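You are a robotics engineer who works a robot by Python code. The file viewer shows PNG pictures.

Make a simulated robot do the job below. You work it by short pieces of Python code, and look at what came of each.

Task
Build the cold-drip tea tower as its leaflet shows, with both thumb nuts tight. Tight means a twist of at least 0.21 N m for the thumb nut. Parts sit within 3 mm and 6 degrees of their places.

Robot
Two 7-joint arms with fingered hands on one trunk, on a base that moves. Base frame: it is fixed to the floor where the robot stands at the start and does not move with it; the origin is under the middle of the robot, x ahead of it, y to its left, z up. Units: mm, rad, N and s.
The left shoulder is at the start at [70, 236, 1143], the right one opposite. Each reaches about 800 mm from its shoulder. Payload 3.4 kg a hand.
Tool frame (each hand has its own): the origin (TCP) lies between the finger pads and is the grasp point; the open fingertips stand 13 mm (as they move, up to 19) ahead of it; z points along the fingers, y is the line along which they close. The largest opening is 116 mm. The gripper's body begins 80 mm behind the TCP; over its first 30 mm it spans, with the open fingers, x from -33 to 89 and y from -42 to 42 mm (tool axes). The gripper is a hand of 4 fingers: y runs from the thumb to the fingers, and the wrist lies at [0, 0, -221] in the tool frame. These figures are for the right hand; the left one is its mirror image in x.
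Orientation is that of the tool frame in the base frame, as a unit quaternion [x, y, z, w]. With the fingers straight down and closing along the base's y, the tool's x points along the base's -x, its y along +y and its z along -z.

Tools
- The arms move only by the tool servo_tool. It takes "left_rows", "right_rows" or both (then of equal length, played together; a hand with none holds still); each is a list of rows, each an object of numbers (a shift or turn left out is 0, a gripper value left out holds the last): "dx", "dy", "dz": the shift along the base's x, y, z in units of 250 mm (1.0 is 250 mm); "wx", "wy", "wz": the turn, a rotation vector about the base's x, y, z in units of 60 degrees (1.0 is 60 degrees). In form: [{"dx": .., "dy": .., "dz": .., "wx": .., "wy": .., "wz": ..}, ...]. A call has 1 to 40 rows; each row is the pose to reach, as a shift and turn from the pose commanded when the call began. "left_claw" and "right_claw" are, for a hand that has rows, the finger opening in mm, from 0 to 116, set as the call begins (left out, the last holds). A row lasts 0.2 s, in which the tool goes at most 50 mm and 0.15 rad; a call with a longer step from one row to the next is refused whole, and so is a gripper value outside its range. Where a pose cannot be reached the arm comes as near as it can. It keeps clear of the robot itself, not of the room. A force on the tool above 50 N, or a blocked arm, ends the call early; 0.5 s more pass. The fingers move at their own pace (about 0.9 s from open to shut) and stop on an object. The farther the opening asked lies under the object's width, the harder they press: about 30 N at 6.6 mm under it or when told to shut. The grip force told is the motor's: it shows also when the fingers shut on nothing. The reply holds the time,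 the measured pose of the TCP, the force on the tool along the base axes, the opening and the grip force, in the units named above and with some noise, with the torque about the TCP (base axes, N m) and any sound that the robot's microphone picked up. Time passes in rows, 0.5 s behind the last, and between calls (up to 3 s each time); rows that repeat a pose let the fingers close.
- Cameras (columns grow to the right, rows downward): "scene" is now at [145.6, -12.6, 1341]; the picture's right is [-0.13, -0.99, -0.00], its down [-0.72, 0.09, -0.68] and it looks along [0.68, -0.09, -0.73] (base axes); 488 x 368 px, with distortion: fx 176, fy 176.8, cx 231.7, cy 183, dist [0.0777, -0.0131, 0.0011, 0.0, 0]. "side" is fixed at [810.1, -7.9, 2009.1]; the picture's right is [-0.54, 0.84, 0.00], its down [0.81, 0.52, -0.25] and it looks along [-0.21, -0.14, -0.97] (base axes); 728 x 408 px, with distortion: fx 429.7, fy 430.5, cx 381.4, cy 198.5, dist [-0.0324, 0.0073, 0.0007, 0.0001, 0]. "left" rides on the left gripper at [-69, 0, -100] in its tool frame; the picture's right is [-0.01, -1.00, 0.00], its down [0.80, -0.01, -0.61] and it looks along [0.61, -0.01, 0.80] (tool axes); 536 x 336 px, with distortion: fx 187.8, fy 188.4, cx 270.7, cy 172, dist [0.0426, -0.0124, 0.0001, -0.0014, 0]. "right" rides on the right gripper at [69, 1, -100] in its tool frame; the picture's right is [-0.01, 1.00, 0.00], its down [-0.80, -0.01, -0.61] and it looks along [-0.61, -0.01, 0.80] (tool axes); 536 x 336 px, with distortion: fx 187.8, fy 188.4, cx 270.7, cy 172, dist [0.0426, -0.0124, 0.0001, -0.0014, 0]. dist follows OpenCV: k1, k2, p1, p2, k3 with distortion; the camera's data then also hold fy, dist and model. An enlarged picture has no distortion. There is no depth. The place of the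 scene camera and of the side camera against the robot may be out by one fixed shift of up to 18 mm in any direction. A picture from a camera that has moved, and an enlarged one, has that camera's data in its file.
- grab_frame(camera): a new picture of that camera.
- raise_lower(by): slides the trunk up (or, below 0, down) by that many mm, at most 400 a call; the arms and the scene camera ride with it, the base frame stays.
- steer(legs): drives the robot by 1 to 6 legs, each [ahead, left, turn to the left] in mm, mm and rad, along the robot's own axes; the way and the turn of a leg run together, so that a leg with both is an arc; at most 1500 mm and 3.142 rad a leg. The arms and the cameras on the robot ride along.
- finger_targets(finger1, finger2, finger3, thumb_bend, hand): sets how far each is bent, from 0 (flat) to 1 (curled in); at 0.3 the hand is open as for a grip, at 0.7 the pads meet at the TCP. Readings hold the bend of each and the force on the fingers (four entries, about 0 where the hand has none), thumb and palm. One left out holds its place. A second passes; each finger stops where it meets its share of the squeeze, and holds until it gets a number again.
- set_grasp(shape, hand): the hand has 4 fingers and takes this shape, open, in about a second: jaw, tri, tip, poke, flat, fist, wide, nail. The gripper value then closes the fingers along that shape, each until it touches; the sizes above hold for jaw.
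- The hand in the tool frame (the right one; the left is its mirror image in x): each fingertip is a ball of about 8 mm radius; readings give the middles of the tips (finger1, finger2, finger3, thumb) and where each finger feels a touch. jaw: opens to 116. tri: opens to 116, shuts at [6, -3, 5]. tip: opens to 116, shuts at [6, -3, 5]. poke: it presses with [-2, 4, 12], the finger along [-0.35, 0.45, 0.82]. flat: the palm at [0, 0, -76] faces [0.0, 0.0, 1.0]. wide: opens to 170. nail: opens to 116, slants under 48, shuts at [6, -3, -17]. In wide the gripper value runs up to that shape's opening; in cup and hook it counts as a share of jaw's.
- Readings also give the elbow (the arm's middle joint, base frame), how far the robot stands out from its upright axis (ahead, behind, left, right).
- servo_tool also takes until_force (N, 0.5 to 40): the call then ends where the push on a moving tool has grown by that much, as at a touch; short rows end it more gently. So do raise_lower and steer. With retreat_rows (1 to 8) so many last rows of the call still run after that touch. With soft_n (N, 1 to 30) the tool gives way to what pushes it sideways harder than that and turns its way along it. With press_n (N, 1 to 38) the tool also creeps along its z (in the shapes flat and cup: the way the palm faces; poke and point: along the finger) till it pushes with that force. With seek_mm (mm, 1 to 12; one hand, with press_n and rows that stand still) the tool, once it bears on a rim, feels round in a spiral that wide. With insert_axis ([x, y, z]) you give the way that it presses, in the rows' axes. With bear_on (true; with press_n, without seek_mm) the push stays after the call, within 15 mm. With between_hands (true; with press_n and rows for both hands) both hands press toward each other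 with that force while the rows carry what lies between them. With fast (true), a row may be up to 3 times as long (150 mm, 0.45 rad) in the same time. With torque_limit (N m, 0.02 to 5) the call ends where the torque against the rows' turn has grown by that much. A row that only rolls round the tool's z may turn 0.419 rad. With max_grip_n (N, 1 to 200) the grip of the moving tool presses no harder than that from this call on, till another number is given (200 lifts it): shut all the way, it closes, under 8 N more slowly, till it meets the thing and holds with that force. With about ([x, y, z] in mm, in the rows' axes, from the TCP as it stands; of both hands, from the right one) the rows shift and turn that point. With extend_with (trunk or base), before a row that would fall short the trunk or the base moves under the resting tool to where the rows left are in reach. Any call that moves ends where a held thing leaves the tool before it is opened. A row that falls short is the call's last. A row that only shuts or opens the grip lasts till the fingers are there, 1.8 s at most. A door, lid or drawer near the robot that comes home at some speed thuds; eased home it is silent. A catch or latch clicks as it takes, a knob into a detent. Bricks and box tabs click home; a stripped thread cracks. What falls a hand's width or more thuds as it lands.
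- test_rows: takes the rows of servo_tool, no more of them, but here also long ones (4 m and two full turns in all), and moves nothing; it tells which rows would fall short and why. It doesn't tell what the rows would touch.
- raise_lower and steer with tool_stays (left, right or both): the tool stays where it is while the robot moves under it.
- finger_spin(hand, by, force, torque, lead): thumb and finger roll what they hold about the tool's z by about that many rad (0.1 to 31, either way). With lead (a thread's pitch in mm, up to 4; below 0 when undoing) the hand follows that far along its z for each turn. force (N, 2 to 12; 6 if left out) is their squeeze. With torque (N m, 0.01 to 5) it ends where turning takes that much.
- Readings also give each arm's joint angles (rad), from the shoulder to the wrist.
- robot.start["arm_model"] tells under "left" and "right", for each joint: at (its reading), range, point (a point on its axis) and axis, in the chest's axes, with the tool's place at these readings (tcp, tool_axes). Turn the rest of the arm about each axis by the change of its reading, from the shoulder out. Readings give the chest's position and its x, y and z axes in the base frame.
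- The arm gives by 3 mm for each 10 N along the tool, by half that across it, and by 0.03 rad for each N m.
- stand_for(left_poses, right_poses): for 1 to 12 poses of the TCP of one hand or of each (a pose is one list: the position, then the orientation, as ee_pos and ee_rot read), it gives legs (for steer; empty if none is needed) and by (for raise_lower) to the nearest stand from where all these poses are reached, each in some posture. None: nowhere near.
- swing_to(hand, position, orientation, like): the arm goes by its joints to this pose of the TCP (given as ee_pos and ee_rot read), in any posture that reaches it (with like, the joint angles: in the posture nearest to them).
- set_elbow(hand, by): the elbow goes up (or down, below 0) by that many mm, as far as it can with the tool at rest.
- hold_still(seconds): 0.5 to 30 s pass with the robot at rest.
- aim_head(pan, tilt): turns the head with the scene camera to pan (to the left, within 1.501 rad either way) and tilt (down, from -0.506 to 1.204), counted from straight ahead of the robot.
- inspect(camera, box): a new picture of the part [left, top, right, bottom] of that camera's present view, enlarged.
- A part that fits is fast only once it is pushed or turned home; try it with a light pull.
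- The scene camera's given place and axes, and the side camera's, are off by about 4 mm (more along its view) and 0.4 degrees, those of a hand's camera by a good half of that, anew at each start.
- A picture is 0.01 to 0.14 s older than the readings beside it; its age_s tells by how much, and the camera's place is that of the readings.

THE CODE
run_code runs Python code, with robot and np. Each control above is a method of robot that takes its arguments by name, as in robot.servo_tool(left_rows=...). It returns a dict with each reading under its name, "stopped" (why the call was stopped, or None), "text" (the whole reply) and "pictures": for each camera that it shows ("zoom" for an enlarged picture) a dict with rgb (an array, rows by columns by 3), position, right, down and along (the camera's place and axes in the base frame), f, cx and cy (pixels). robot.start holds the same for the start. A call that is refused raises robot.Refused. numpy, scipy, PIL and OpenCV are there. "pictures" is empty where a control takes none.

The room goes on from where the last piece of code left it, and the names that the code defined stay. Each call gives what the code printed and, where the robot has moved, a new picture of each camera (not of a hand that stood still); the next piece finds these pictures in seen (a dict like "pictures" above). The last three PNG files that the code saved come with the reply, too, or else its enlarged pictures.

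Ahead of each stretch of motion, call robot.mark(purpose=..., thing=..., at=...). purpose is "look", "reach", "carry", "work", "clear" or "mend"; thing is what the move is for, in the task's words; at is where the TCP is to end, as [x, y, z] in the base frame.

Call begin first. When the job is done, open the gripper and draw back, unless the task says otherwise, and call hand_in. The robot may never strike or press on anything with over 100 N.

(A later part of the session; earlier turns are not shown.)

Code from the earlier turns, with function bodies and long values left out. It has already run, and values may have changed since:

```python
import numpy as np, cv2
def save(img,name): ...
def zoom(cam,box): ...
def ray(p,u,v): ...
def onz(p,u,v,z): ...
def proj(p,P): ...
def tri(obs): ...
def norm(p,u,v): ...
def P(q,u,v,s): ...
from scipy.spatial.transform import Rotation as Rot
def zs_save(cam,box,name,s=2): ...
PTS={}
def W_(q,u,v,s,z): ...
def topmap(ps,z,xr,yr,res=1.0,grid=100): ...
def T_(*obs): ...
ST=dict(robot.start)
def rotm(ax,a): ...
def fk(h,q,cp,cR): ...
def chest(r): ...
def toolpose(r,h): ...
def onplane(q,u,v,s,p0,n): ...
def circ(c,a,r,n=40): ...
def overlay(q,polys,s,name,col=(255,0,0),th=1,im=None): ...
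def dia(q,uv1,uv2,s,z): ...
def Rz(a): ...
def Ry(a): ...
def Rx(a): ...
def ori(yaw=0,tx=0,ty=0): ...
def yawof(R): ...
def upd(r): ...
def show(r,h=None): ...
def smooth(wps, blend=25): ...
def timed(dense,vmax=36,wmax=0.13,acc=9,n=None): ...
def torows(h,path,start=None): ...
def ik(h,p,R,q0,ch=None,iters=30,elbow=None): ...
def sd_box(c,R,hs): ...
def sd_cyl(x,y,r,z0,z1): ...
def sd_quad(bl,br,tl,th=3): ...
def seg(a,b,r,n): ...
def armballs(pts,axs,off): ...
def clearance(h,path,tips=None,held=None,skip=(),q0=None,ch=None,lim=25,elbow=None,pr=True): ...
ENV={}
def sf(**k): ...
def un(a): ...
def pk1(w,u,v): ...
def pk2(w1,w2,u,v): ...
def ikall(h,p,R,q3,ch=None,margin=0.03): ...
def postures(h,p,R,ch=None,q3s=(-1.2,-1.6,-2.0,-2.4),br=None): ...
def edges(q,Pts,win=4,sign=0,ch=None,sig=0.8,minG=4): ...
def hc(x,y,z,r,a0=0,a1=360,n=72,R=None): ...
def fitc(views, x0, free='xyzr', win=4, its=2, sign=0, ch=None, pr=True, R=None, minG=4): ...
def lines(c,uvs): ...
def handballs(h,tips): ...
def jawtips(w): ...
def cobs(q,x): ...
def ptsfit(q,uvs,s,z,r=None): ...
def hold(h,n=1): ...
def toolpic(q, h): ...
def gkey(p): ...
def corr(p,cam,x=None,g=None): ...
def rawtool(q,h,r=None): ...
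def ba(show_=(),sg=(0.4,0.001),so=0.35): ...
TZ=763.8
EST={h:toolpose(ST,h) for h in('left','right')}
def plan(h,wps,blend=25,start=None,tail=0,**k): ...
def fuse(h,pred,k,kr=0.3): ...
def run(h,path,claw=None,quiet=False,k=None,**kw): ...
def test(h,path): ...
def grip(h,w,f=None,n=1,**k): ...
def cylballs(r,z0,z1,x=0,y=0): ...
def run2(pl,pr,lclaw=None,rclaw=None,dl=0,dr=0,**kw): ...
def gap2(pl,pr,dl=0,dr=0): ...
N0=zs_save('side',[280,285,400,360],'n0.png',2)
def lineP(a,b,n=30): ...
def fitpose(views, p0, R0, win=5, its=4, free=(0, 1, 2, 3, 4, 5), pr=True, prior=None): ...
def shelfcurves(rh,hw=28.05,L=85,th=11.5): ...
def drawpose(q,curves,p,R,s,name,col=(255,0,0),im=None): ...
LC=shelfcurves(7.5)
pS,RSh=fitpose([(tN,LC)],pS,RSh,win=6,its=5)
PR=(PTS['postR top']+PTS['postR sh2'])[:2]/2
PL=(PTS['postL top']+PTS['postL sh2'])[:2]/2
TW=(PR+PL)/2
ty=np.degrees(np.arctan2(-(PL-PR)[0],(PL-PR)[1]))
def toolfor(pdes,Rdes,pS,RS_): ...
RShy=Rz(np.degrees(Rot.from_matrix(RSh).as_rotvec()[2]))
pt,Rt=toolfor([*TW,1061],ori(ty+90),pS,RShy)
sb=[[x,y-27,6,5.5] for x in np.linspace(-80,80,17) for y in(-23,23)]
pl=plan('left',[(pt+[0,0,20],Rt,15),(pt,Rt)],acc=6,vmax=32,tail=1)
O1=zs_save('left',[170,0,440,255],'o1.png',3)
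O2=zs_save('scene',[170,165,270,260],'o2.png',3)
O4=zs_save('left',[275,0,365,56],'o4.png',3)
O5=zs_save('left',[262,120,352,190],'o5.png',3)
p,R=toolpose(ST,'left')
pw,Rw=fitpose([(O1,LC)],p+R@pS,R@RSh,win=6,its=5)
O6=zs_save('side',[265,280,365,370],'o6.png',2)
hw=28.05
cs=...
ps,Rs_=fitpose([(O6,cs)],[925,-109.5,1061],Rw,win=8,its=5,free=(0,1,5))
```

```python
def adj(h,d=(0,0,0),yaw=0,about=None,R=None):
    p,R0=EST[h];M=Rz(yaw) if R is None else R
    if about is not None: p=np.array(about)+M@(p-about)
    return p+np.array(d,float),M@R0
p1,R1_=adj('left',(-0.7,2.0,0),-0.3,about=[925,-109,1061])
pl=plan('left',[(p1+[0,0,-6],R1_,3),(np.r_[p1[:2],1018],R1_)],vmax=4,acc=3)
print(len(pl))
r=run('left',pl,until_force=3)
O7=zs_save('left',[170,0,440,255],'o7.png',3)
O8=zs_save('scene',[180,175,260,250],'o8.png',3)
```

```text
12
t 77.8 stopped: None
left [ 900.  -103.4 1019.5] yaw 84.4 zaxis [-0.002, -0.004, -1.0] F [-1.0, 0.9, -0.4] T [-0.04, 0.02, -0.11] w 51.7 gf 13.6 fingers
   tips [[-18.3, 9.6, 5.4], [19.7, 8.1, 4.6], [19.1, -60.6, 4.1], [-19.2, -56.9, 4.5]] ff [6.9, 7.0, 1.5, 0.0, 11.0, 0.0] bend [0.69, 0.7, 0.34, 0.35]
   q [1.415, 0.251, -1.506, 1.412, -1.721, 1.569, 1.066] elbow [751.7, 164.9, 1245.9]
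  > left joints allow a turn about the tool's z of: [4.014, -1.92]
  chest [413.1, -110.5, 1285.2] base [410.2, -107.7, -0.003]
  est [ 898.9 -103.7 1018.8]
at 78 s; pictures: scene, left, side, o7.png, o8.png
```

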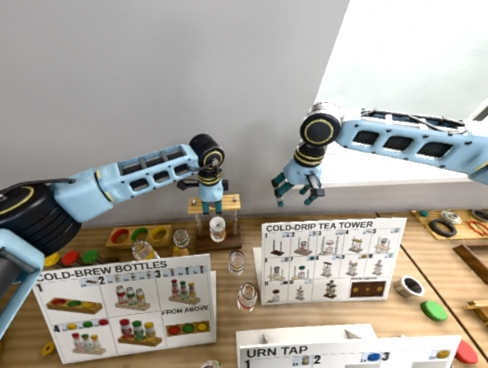

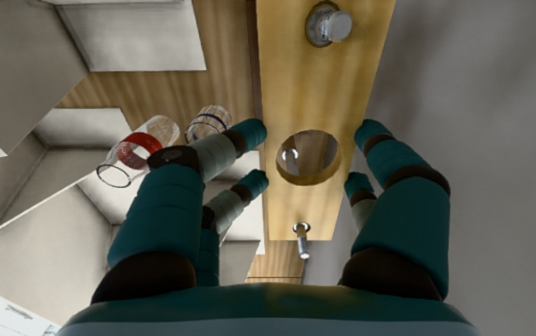

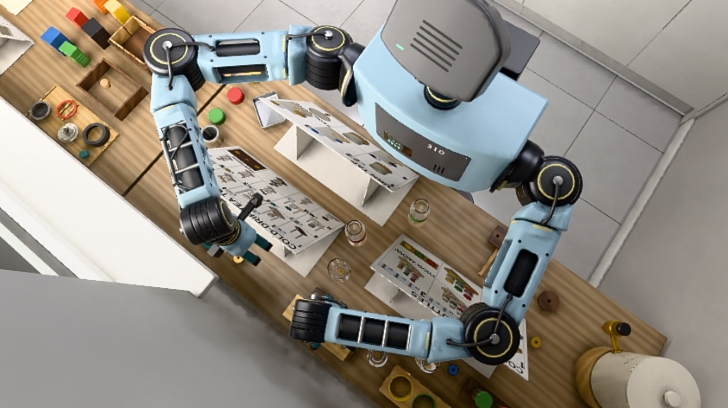

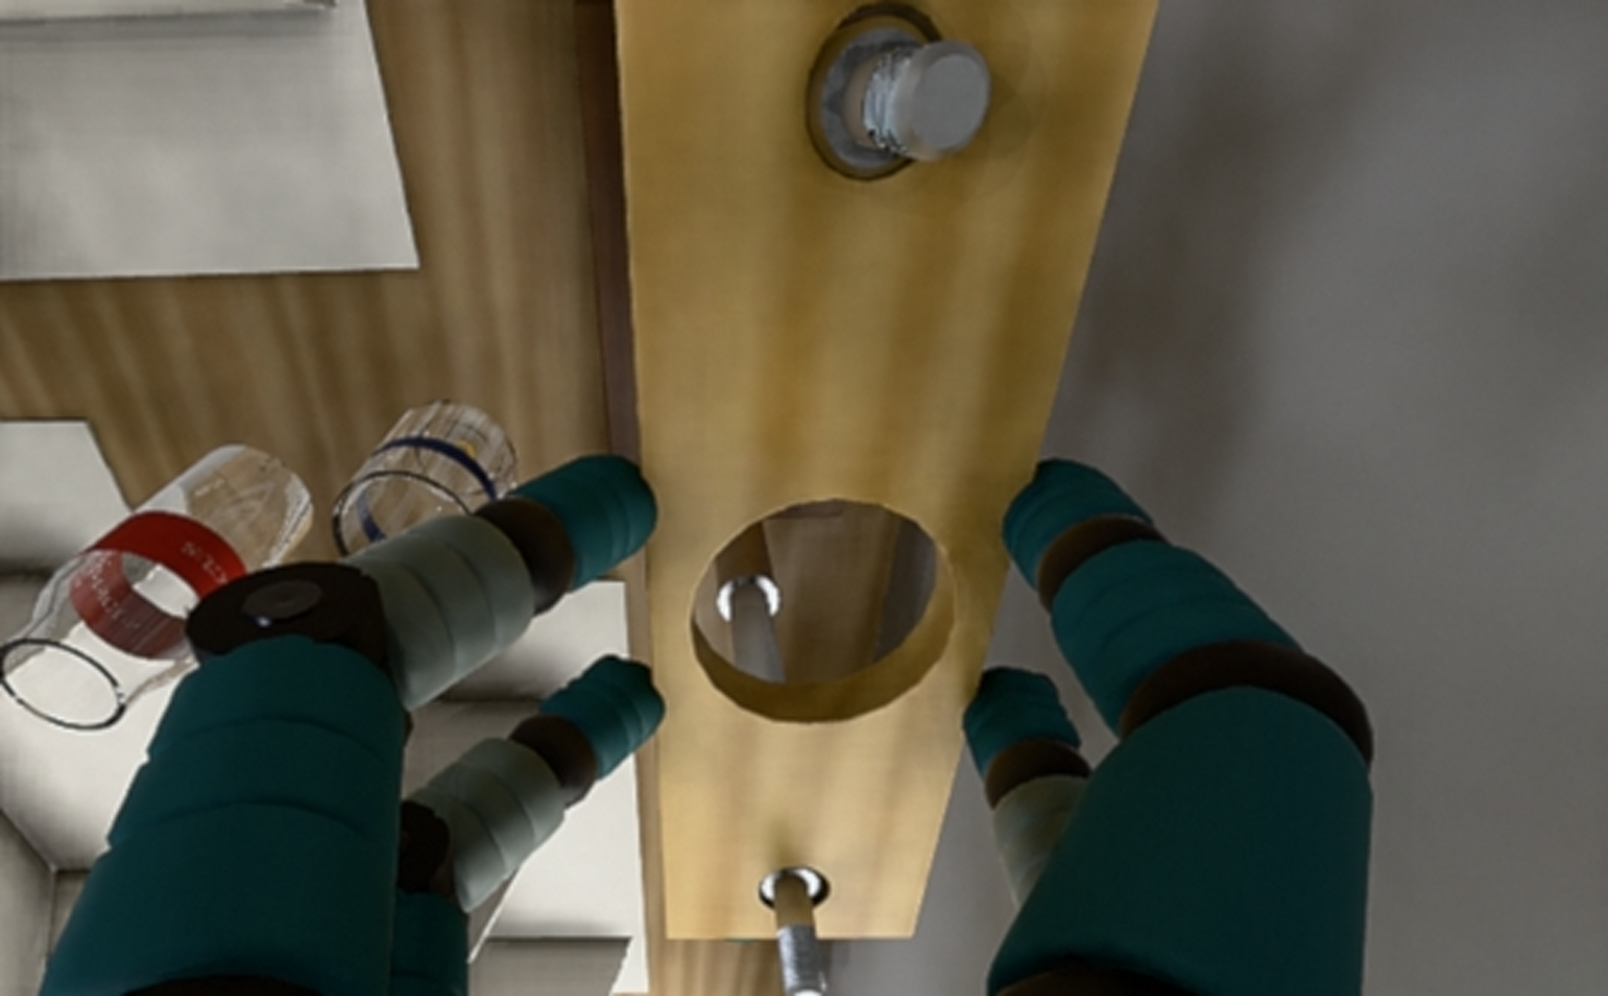

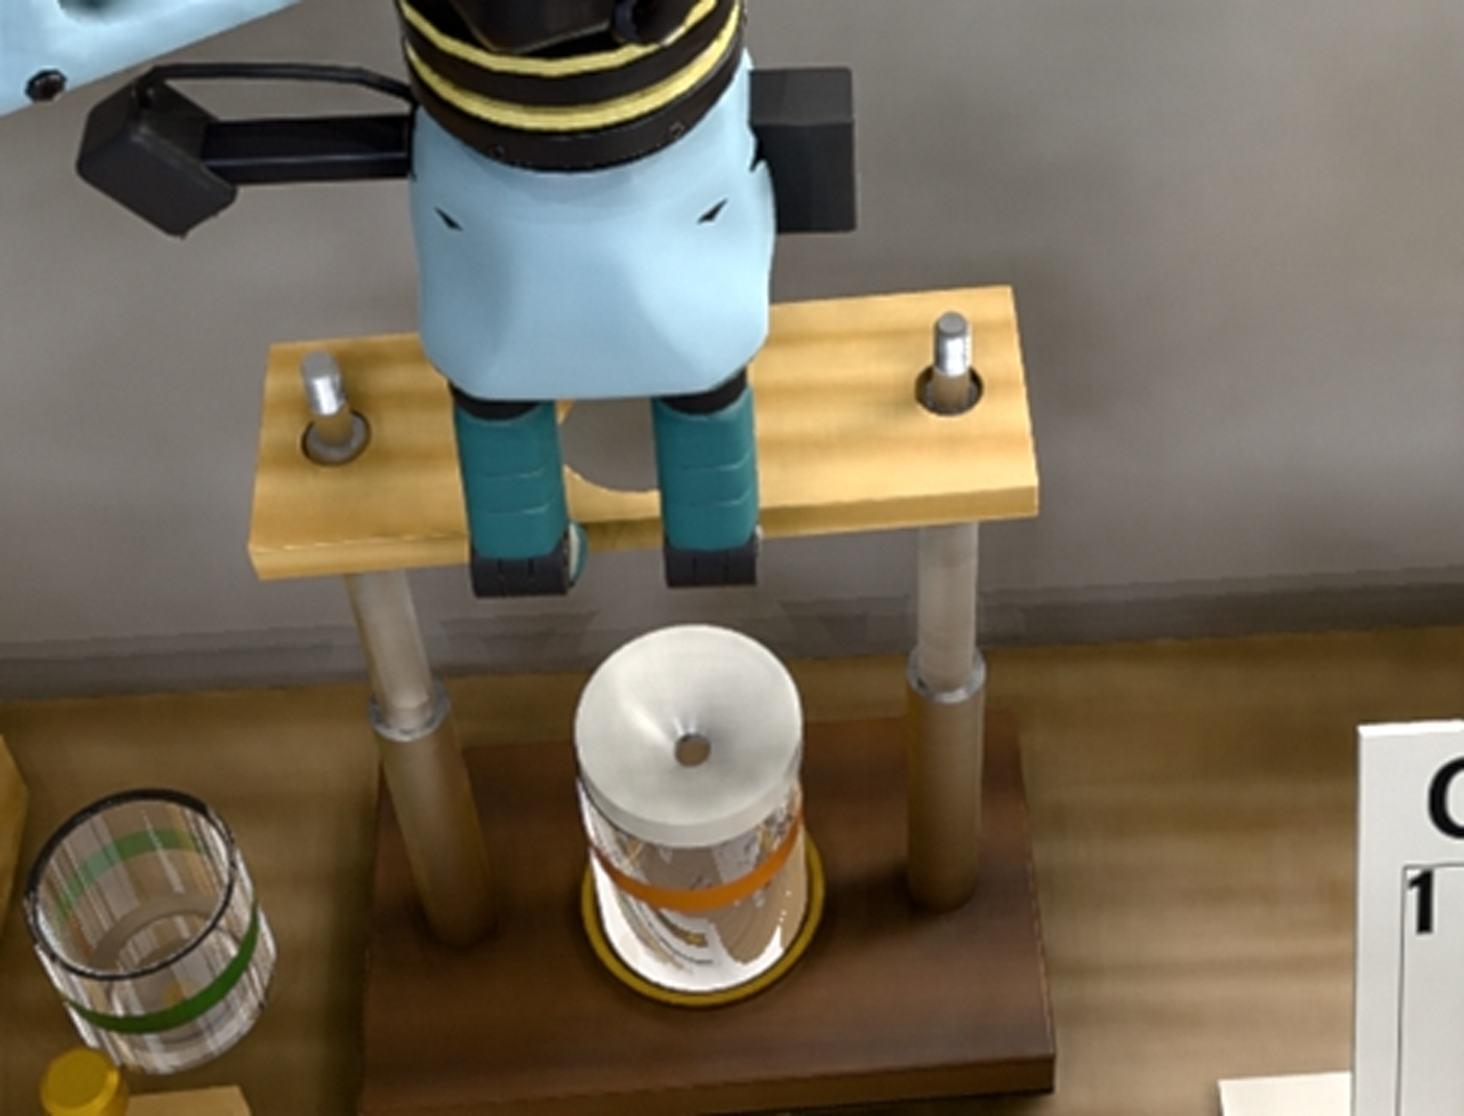

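```python
p1,R1_=adj('left',(-0.5,-0.2,0),-0.2,about=[925,-107,1019])
pl=plan('left',[(p1+[0,0,-8],R1_,3),(np.r_[p1[:2],922],R1_)],vmax=5,acc=3)
pl+=plan('left',[(np.r_[p1[:2],908],R1_)],start=pl[-1],vmax=2.5,acc=6)
print(len(pl))
r=run('left',pl,until_force=4)
O9=zs_save('scene',[180,185,260,260],'o9.png',3)
```

```text
27
t 83.5 stopped: stopped in row 26 (left hand): the force on the tool changed by as much as was asked; the commanded pose now lies on the row's line, as far along as the tool got
left [ 898.9 -103.5  915.2] yaw 84.7 zaxis [-0.003, 0.0, -1.0] F [-0.9, 0.0, -0.4] T [0.02, 0.02, -0.07] w 51.7 gf 13.1 fingers
   tips [[-18.3, 9.6, 5.4], [19.7, 8.1, 4.6], [19.1, -60.6, 4.1], [-19.2, -56.9, 4.5]] ff [7.4, 6.3, 1.8, 0.0, 11.1, 0.1] bend [0.69, 0.7, 0.34, 0.35]
   q [1.258, 0.202, -1.611, 1.281, -1.836, 1.388, 1.021] elbow [743.7, 150.3, 1199.8]
  > left joints allow a turn about the tool's z of: [4.014, -2.094]
  > stopped in row 26 (left hand): the force on the tool changed by as much as was asked; the commanded pose now lies on the row's line, as far along as the tool got
  chest [413.0, -110.6, 1285.1] base [410.3, -107.7, -0.003]
  est [ 898.9 -103.5  915.2]
at 83 s; pictures: scene, left, side, o9.png
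```

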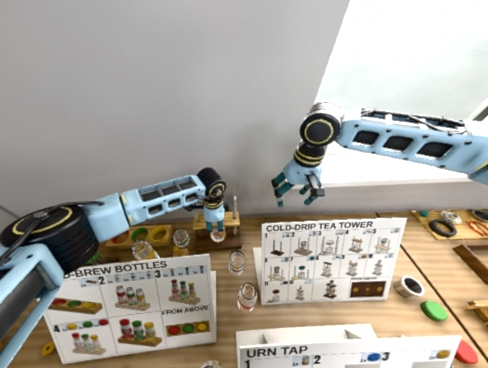

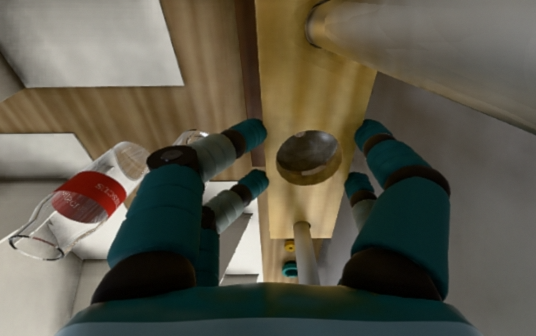

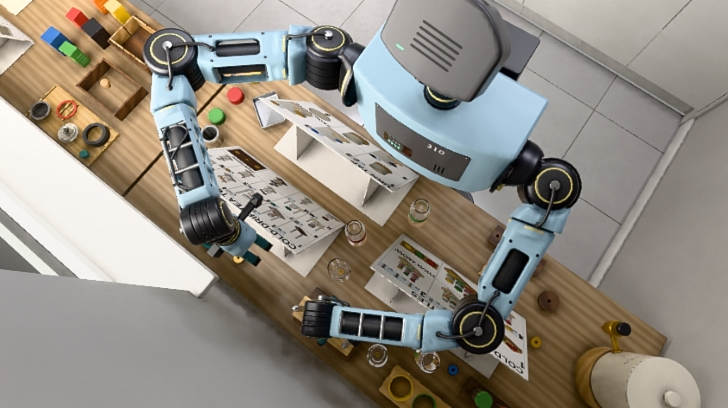

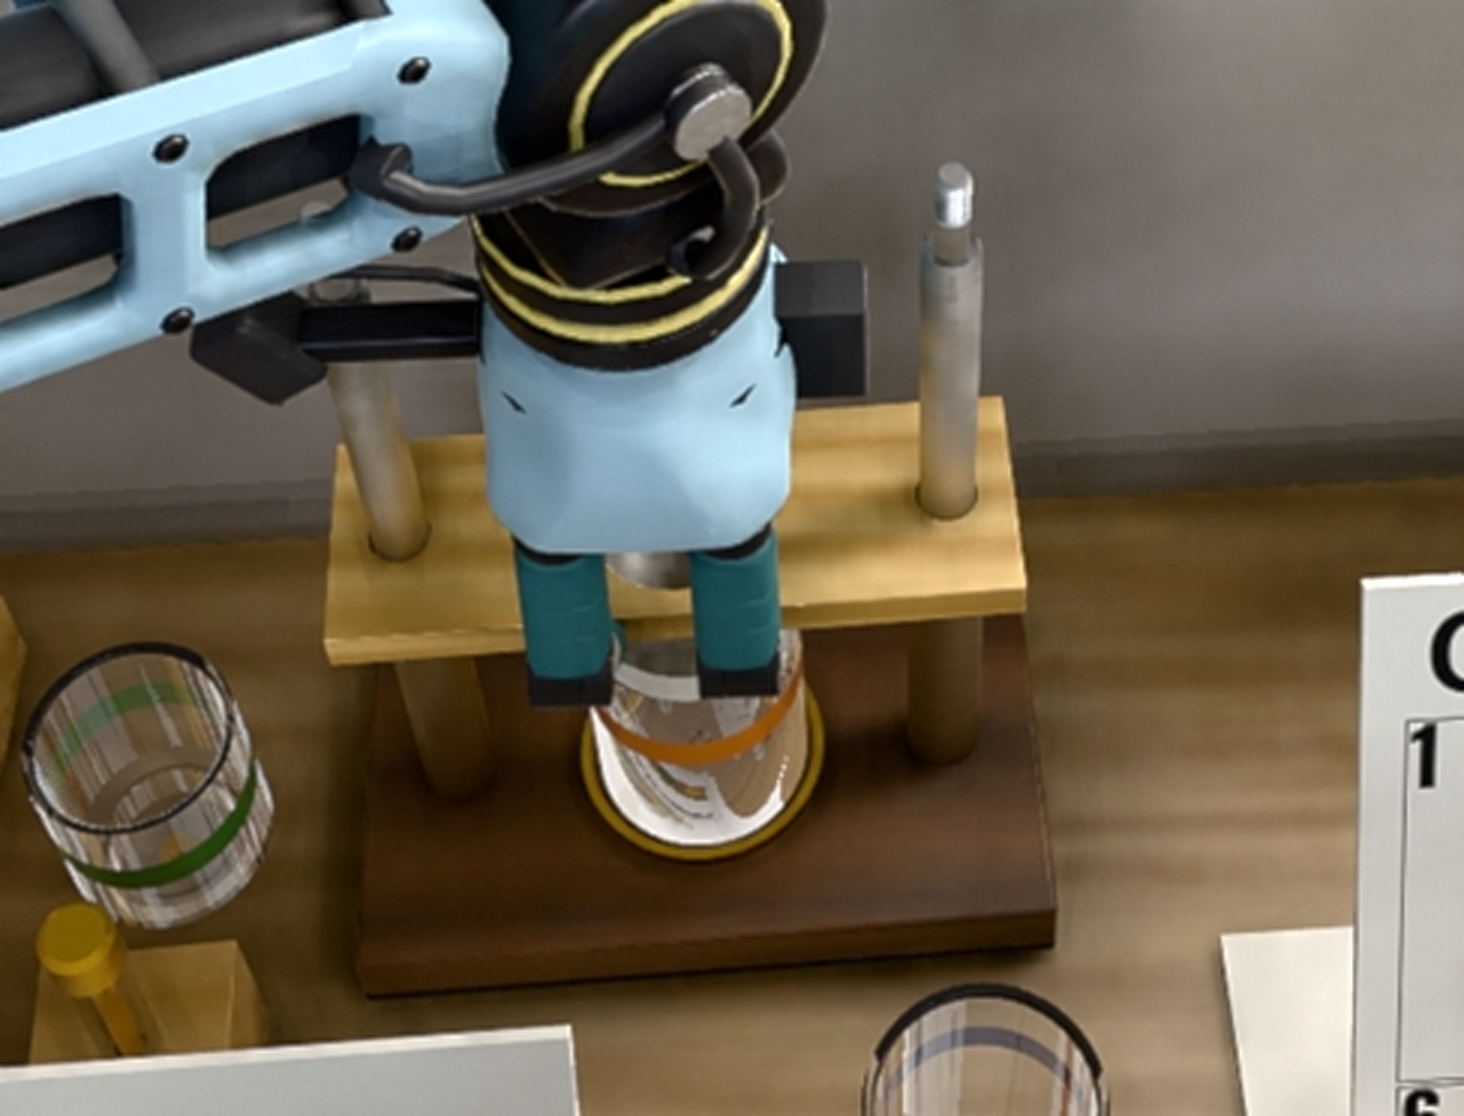

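```python
robot.mark(purpose='clear',thing='light shelf',at=[895,-100,1075])
r=upd(robot.finger_targets(finger1=0.64,finger2=0.64,finger3=0.29,thumb_bend=0.29,hand='left'));show(r,'left')
ENV['light']=sd_box([*TW,909],Rz(ty),[28,85,6])
ENV['green']=sd_cyl(*PTS['green rim'][:2],28.5,TZ,835);print(PTS['green rim'])
GG=PTS['green rim'].copy()
e=EST['left']
pl=plan('left',[(e[0]+[-1,0,30],e[1],10),(np.r_[e[0][0]-8,e[0][1],1085],e[1])],acc=7)
clearance('left',pl)
p2=plan('left',[([GG[0],GG[1]+12,1075],ori(-3),30),([GG[0],GG[1]+8,900],ori(-3),20),([GG[0],GG[1],853],ori(-3))],start=pl[-1])
clearance('left',p2,jawtips(62))
clearance('left',p2+plan('left',[([GG[0],GG[1],828],ori(-3))],start=p2[-1]),jawtips(62));
```

```text
t 84.8 stopped: None
left [ 899.9 -103.6  914.3] yaw 84.7 zaxis [-0.004, 0.002, -1.0] F [0.1, 0.0, 0.1] T [-0.01, 0.01, 0.01] w 70.1 gf 0.1 fingers
   tips [[-19.1, 16.5, 5.1], [19.6, 16.2, 5.4], [19.2, -67.1, 4.1], [-18.6, -67.5, 4.2]] ff [0.0, 0.0, 0.0, 0.1, 0.0, 0.0] bend [0.64, 0.64, 0.29, 0.3]
   q [1.258, 0.202, -1.611, 1.278, -1.836, 1.388, 1.019] elbow [743.7, 150.3, 1199.8]
  chest [413.4, -110.6, 1285.2] base [410.3, -107.7, -0.003]
[924.7  43.4 835.1]
rows 10 ik err 0.0 q end [1.51, 0.26, -1.43, 1.45, -1.64, 1.69, 1.1] elbow [ 753.7  166.5 1273.5]
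   [(3.8, 'fingers', 'light', 0), (4.4, 'cam', 'postL', 0), (19.0, 'stub', 'postR', 0)]
rows 22 ik err 0.0 q end [1.16, 0.52, -1.62, 1.28, -1.86, 1.23, -0.79] elbow [ 713.   234.1 1183. ]
   [(3.5, 'fingers', 'light', 20), (11.2, 'fingers', 'postL', 21), (11.5, 'fingers', 'green', 21)]
rows 25 ik err 0.0 q end [1.12, 0.48, -1.63, 1.2, -1.87, 1.18, -0.82] elbow [ 712.2  224.5 1171.9]
   [(3.5, 'fingers', 'light', 20), (6.6, 'fingers', 'green', 24), (11.2, 'fingers', 'postL', 21), (23.9, 'palm', 'light', 24)]
at 85 s; pictures: scene, left, side
```

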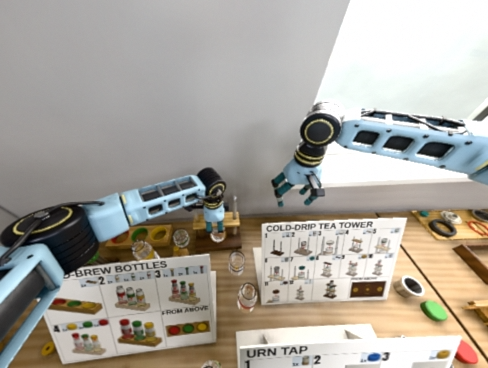

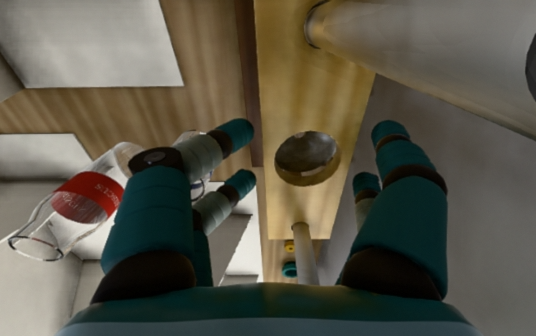

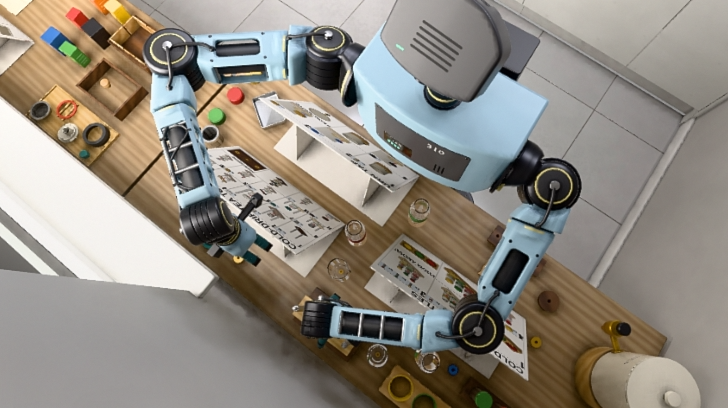

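```python
for yw in (45,60,75,87):
    R=ori(yw);print(yw)
    p2=plan('left',[([GG[0],GG[1]+8,1075],R,30),([GG[0],GG[1]+6,900],R,20),([GG[0],GG[1],853],R),([GG[0],GG[1],830],R)],start=pl[-1])
    clearance('left',p2,jawtips(62))
    p3=plan('left',[([*TW,970],R)],start=(np.array([*TW,1100]),R));clearance('left',p3,jawtips(56))
```

```text
45
rows 16 ik err 0.0 q end [1.12, 0.48, -1.62, 1.21, -1.87, 1.19, 0.02] elbow [ 711.6  225.4 1171.6]
   [(6.6, 'fingers', 'green', 15), (7.0, 'fingers', 'pin', 15), (8.3, 'fingers', 'light', 12), (17.6, 'palm', 'light', 15), (17.7, 'fingers', 'postL', 15)]
rows 8 ik err 0.0 q end [1.37, 0.16, -1.58, 1.2, -1.74, 1.46, 0.27] elbow [ 751.1  140.  1230.4]
   [(14.4, 'fingers', 'postL', 7), (14.4, 'fingers', 'postR', 7), (19.4, 'palm', 'postL', 7), (19.4, 'palm', 'postR', 7)]
60
rows 15 ik err 0.0 q end [1.11, 0.48, -1.62, 1.21, -1.88, 1.19, 0.28] elbow [ 711.4  225.5 1171.1]
   [(4.6, 'fingers', 'pin', 13), (6.6, 'fingers', 'green', 14), (16.7, 'fingers', 'light', 12), (19.1, 'stub', 'light', 14), (21.0, 'palm', 'light', 14)]
rows 8 ik err 0.0 q end [1.37, 0.16, -1.57, 1.2, -1.75, 1.46, 0.53] elbow [ 750.8  140.  1229.1]
   [(23.8, 'cam', 'postL', 7), (24.7, 'fingers', 'postL', 7), (24.7, 'fingers', 'postR', 7)]
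75
rows 15 ik err 0.0 q end [1.11, 0.48, -1.61, 1.21, -1.88, 1.2, 0.54] elbow [ 711.1  225.5 1170.6]
   [(0.5, 'fingers', 'pin', 14), (6.6, 'fingers', 'green', 14), (15.5, 'stub', 'light', 14), (20.5, 'stub', 'postL', 13)]
rows 8 ik err 0.0 q end [1.36, 0.16, -1.56, 1.2, -1.76, 1.47, 0.79] elbow [ 750.4  140.  1227.2]
   [(16.3, 'cam', 'postL', 7), (22.5, 'stub', 'postR', 7)]
87
rows 15 ik err 0.0 q end [1.11, 0.48, -1.61, 1.21, -1.88, 1.2, 0.75] elbow [ 710.9  225.5 1170.1]
   [(6.5, 'fingers', 'pin', 14), (6.6, 'fingers', 'green', 14), (14.6, 'stub', 'light', 14), (15.1, 'stub', 'postL', 13)]
rows 8 ik err 0.0 q end [1.35, 0.16, -1.55, 1.2, -1.77, 1.48, 1.0] elbow [ 750.   140.  1225.4]
   [(16.0, 'cam', 'postL', 7), (20.9, 'stub', 'postR', 7)]
at 85 s; pictures: none, as the robot has not moved
```

```python
BS=zs_save('scene',[380,260,450,325],'bs.png',3)
BS2=zs_save('side',[180,105,250,160],'bs2.png',2)
```

```text
at 85 s; pictures: bs.png, bs2.png
```

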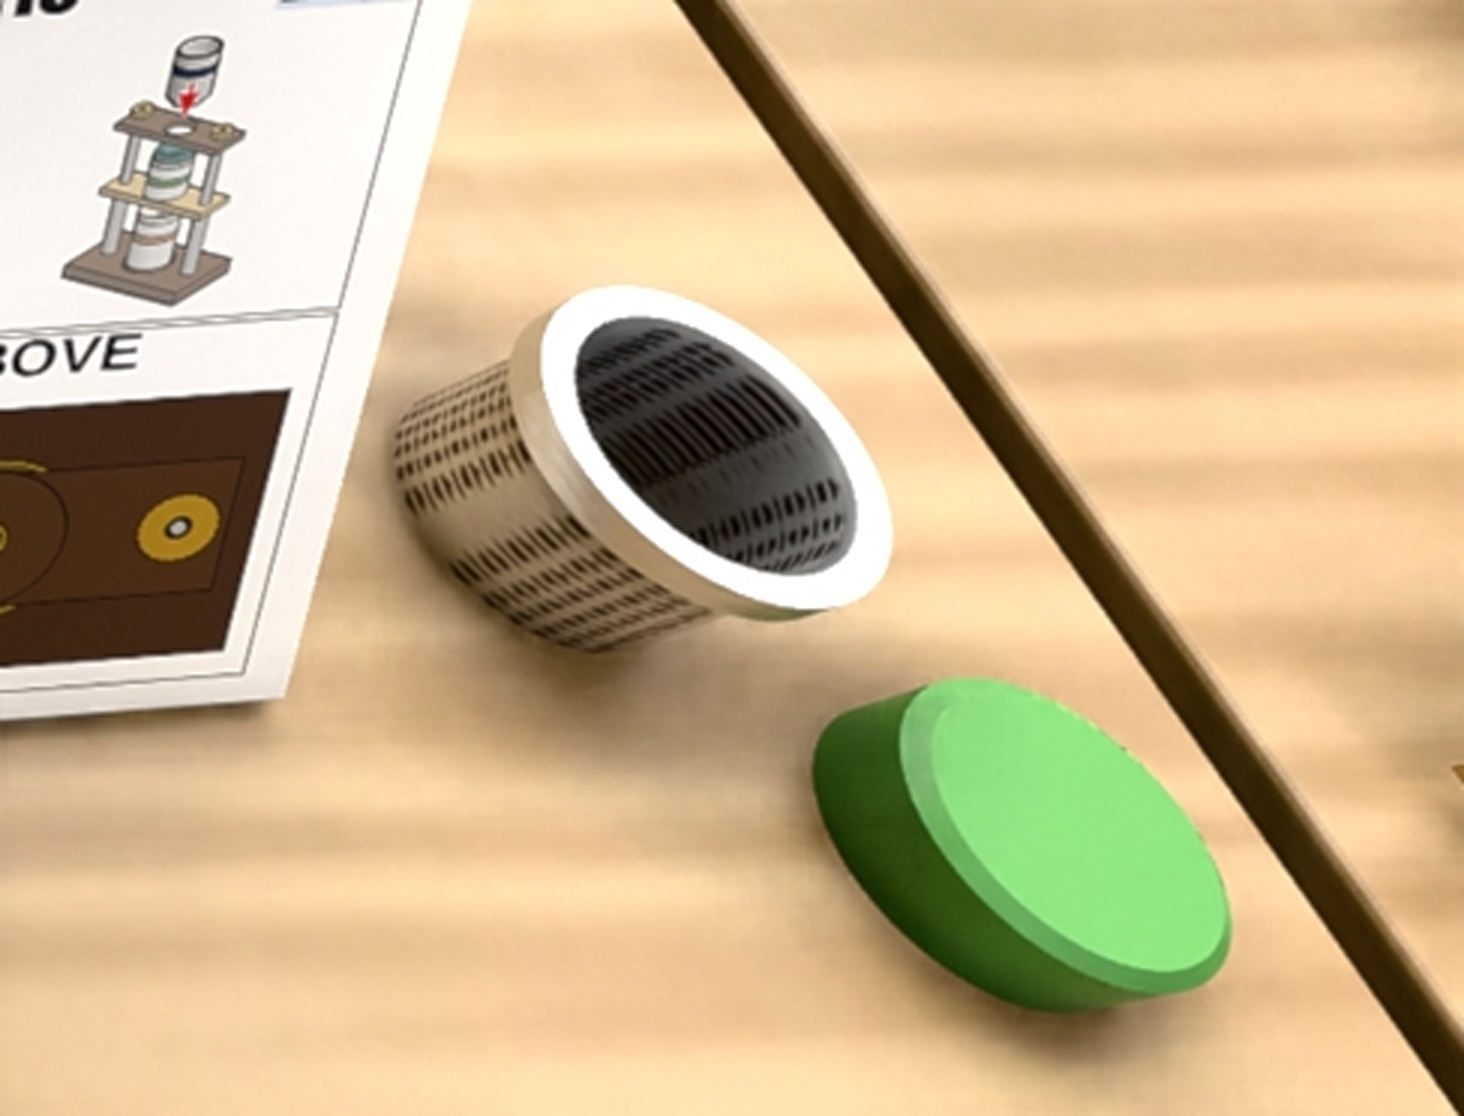

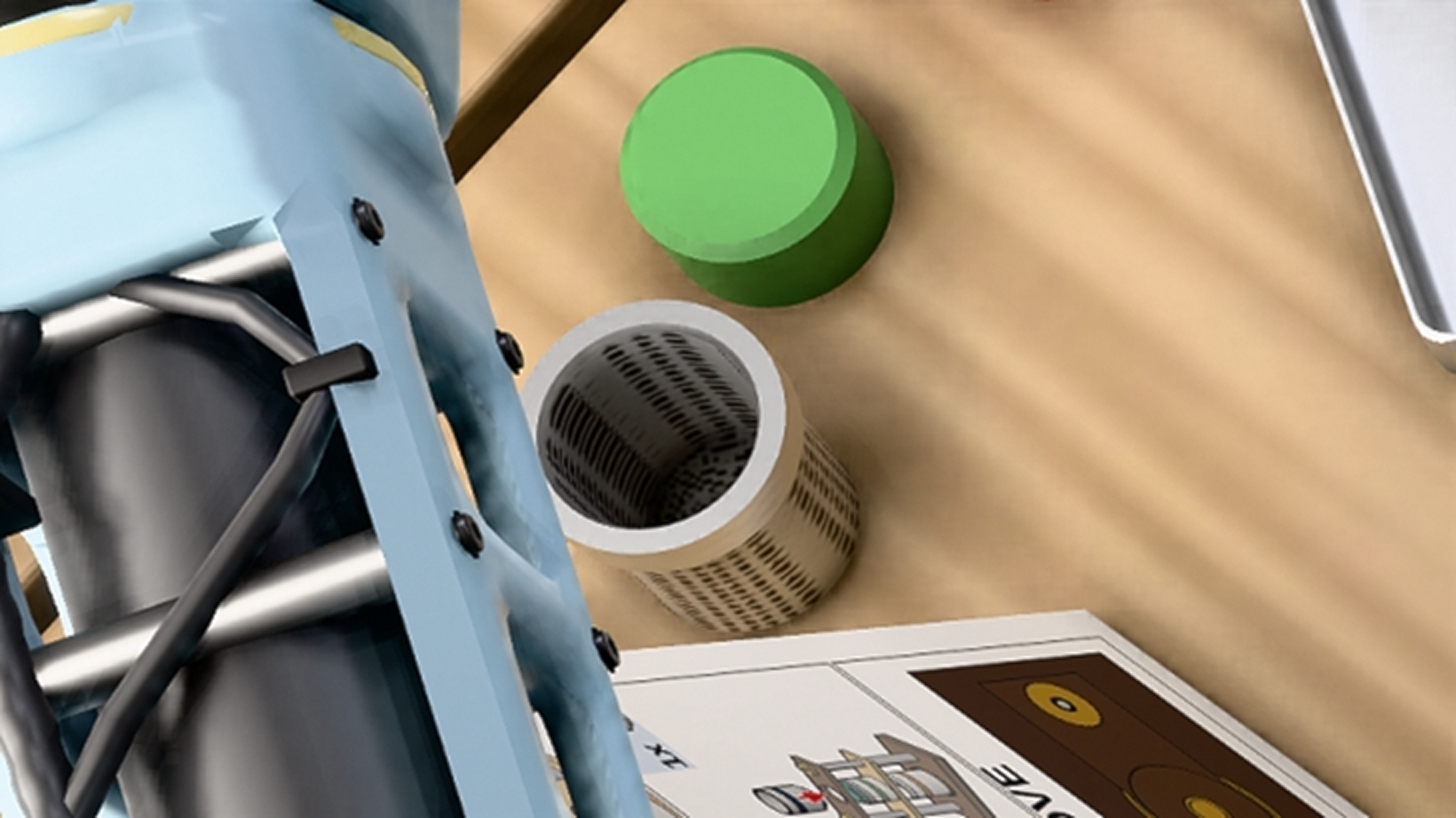

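```python
b1=ptsfit(BS,[(577,370),(645,317),(780,390),(857,520),(795,575),(660,510)],3,822);b2=ptsfit(BS2,[(536,435),(660,325),(759,415),(635,528)],2,822)
BK,res=T_(cobs(BS,b1),cobs(BS2,b2));print(BK,res)
bo=ptsfit(BS,[(541,350),(620,286),(790,350),(893,530),(810,609),(630,520)],3,BK[2]);ptsfit(BS2,[(665,299),(786,410),(635,554)],2,BK[2])
for dz in (6,8,10): ptsfit(BS2,[(801,425),(760,530),(650,572)],2,BK[2]-dz,bo[3])
ptsfit(BS2,[(862,510),(830,590),(750,633)],2,TZ+1)
ENV['basket']=sd_cyl(*BK[:2],28.5,TZ,BK[2])
RG=ori(48);RB=ori(-3)
robot.mark(purpose='reach',thing='green-band glass',at=[GG[0],GG[1],830])
e=EST['left']
pl=plan('left',[(e[0]+[-1,0,30],e[1],10),(np.r_[e[0][0]-6,e[0][1],1080],e[1],20),([GG[0],GG[1]+8,1078],RG)],acc=7)
pr=plan('right',[([BK[0],BK[1]-15,1090],RB)],acc=7)
clearance('left',pl);clearance('right',pr)
p2=plan('right',[([BK[0],BK[1]-15,900],RB,30),([BK[0],BK[1],BK[2]+20],RB),([BK[0],BK[1],BK[2]],RB)],start=pr[-1]);clearance('right',pr+p2,jawtips(62));
```

```text
ptsfit [664.0, -718.64, 21.7] 1.03
ptsfit [665.61, -720.82, 22.38] 0.17
[ 664.9 -724.5  815.6] [0.1, 0.1]
ptsfit [665.38, -725.18, 28.37] 0.96
ptsfit [664.65, -724.59, 28.05] 0.0
ptsfit [665.34, -722.98, 20.0] 0.35
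ptsfit [665.09, -724.11, 20.0] 0.34
ptsfit [664.83, -725.23, 20.0] 0.33
ptsfit [664.73, -724.6, 25.55] 0.0
rows 14 ik err 0.0 q end [1.5, 0.67, -1.43, 1.57, -1.63, 1.67, 0.17] elbow [ 715.   271.1 1272.1]
   [(3.9, 'fingers', 'light', 0), (4.5, 'cam', 'postL', 0), (19.0, 'stub', 'postR', 0)]
rows 18 ik err 0.0 q end [1.91, 2.0, -1.68, 1.64, 1.45, -1.77, -1.88] elbow [ 396.6 -606.9 1253.6]
   []
rows 30 ik err 0.0 q end [1.67, 1.6, -2.57, 1.34, 1.85, -0.71, -1.91] elbow [ 487.3 -620.3 1261.8]
   [(6.6, 'fingers', 'basket', 29), (9.2, 'fingers', 'leafT', 29), (18.5, 'fingers', 'gcap', 29)]
at 85 s; pictures: none, as the robot has not moved
```

```python
r=run2(pl,pr)
Q0=zs_save('side',[280,285,400,360],'q0.png',2)
if r['stopped'] is None:
    pl=plan('left',[([GG[0],GG[1]+6,900],RG,20),([GG[0],GG[1],855],RG)],acc=7,tail=1)
    pr=plan('right',[([BK[0],BK[1]-12,890],RB,30),([BK[0],BK[1],BK[2]+22],RB)],acc=7,tail=1)
    print(test('right',pr))
    r=run2(pl,pr,lclaw=60,rclaw=62)
    Q1=zs_save('left',[180,50,360,220],'q1.png',3)
    Q2=zs_save('right',[180,50,360,220],'q2.png',3)
```

```text
t 88.9 stopped: None
left [ 924.4   50.7 1077.9] yaw 47.6 zaxis [-0.002, -0.001, -1.0] F [0.3, -0.3, -1.2] T [0.02, 0.0, -0.02] w 70.0 gf 0.1 fingers
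   tips [[-19.1, 16.5, 5.1], [19.6, 16.2, 5.4], [19.2, -68.4, 4.3], [-18.6, -67.5, 4.2]] ff [0.0, 0.0, 0.0, 0.0, 0.0, 0.1] bend [0.64, 0.64, 0.28, 0.3]
   q [1.473, 0.672, -1.407, 1.58, -1.648, 1.67, 0.164] elbow [715.6, 272.6, 1268.5]
right [ 666.  -740.5 1088.4] yaw -3.2 zaxis [-0.002, 0.002, -1.0] F [-1.1, 0.2, -0.2] T [0.02, -0.01, -0.01] w 56.2 gf 0.0 jaw
   tips [[19.1, 35.9, 4.6], [-19.0, 36.2, 5.2], [-19.3, -35.6, 4.2], [18.6, -35.5, 3.7]] ff [0.0, 0.0, 0.1, 0.0, 0.0, 0.0] bend [0.51, 0.51, 0.51, 0.5]
   q [1.922, 1.995, -1.703, 1.637, 1.44, -1.768, -1.88] elbow [394.5, -607.7, 1254.9]
  > left joints allow a turn about the tool's z of: [3.142, -2.793]
  > right joints allow a turn about the tool's z of: [4.887, -1.047]
  chest [412.0, -112.1, 1289.2] base [410.3, -107.7, -0.003]
  est [ 924.6   51.1 1078. ] [ 665.  -739.7 1089.8]
every row is in reach
t 91.8 stopped: None
left [925.5  44.1 853. ] yaw 47.6 zaxis [-0.002, -0.001, -1.0] F [0.3, -0.5, 0.0] T [-0.04, 0.0, 0.0] w 60.1 gf 0.0 jaw
   tips [[-18.5, 38.0, 5.7], [19.2, 38.2, 5.4], [18.4, -38.0, 5.5], [-19.1, -38.0, 5.1]] ff [0.1, 0.0, 0.1, 0.0, 0.0, 0.0] bend [0.49, 0.49, 0.49, 0.49]
   q [1.141, 0.525, -1.599, 1.29, -1.873, 1.236, 0.087] elbow [709.1, 237.7, 1183.6]
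right [ 668.1 -726.   836.7] yaw -3.2 zaxis [-0.004, 0.002, -1.0] F [0.0, 0.3, 0.4] T [0.04, -0.01, 0.02] w 62.6 gf 0.0 jaw
   tips [[18.9, 39.2, 5.2], [-18.9, 38.5, 4.7], [-19.0, -38.9, 4.6], [18.3, -39.2, 4.9]] ff [0.1, 0.1, 0.0, 0.0, 0.0, 0.1] bend [0.49, 0.49, 0.49, 0.49]
   q [1.66, 1.681, -2.431, 1.388, 1.733, -0.813, -1.874] elbow [466.7, -622.4, 1264.5]
  > left joints allow a turn about the tool's z of: [3.142, -2.967]
  > right joints allow a turn about the tool's z of: [4.887, -1.047]
  chest [412.5, -111.1, 1286.7] base [410.3, -107.7, -0.003]
  est [925.1  43.8 854. ] [ 666.5 -725.3  837.1]
at 92 s; pictures: scene, right, left, side, q0.png, q1.png, q2.png
```

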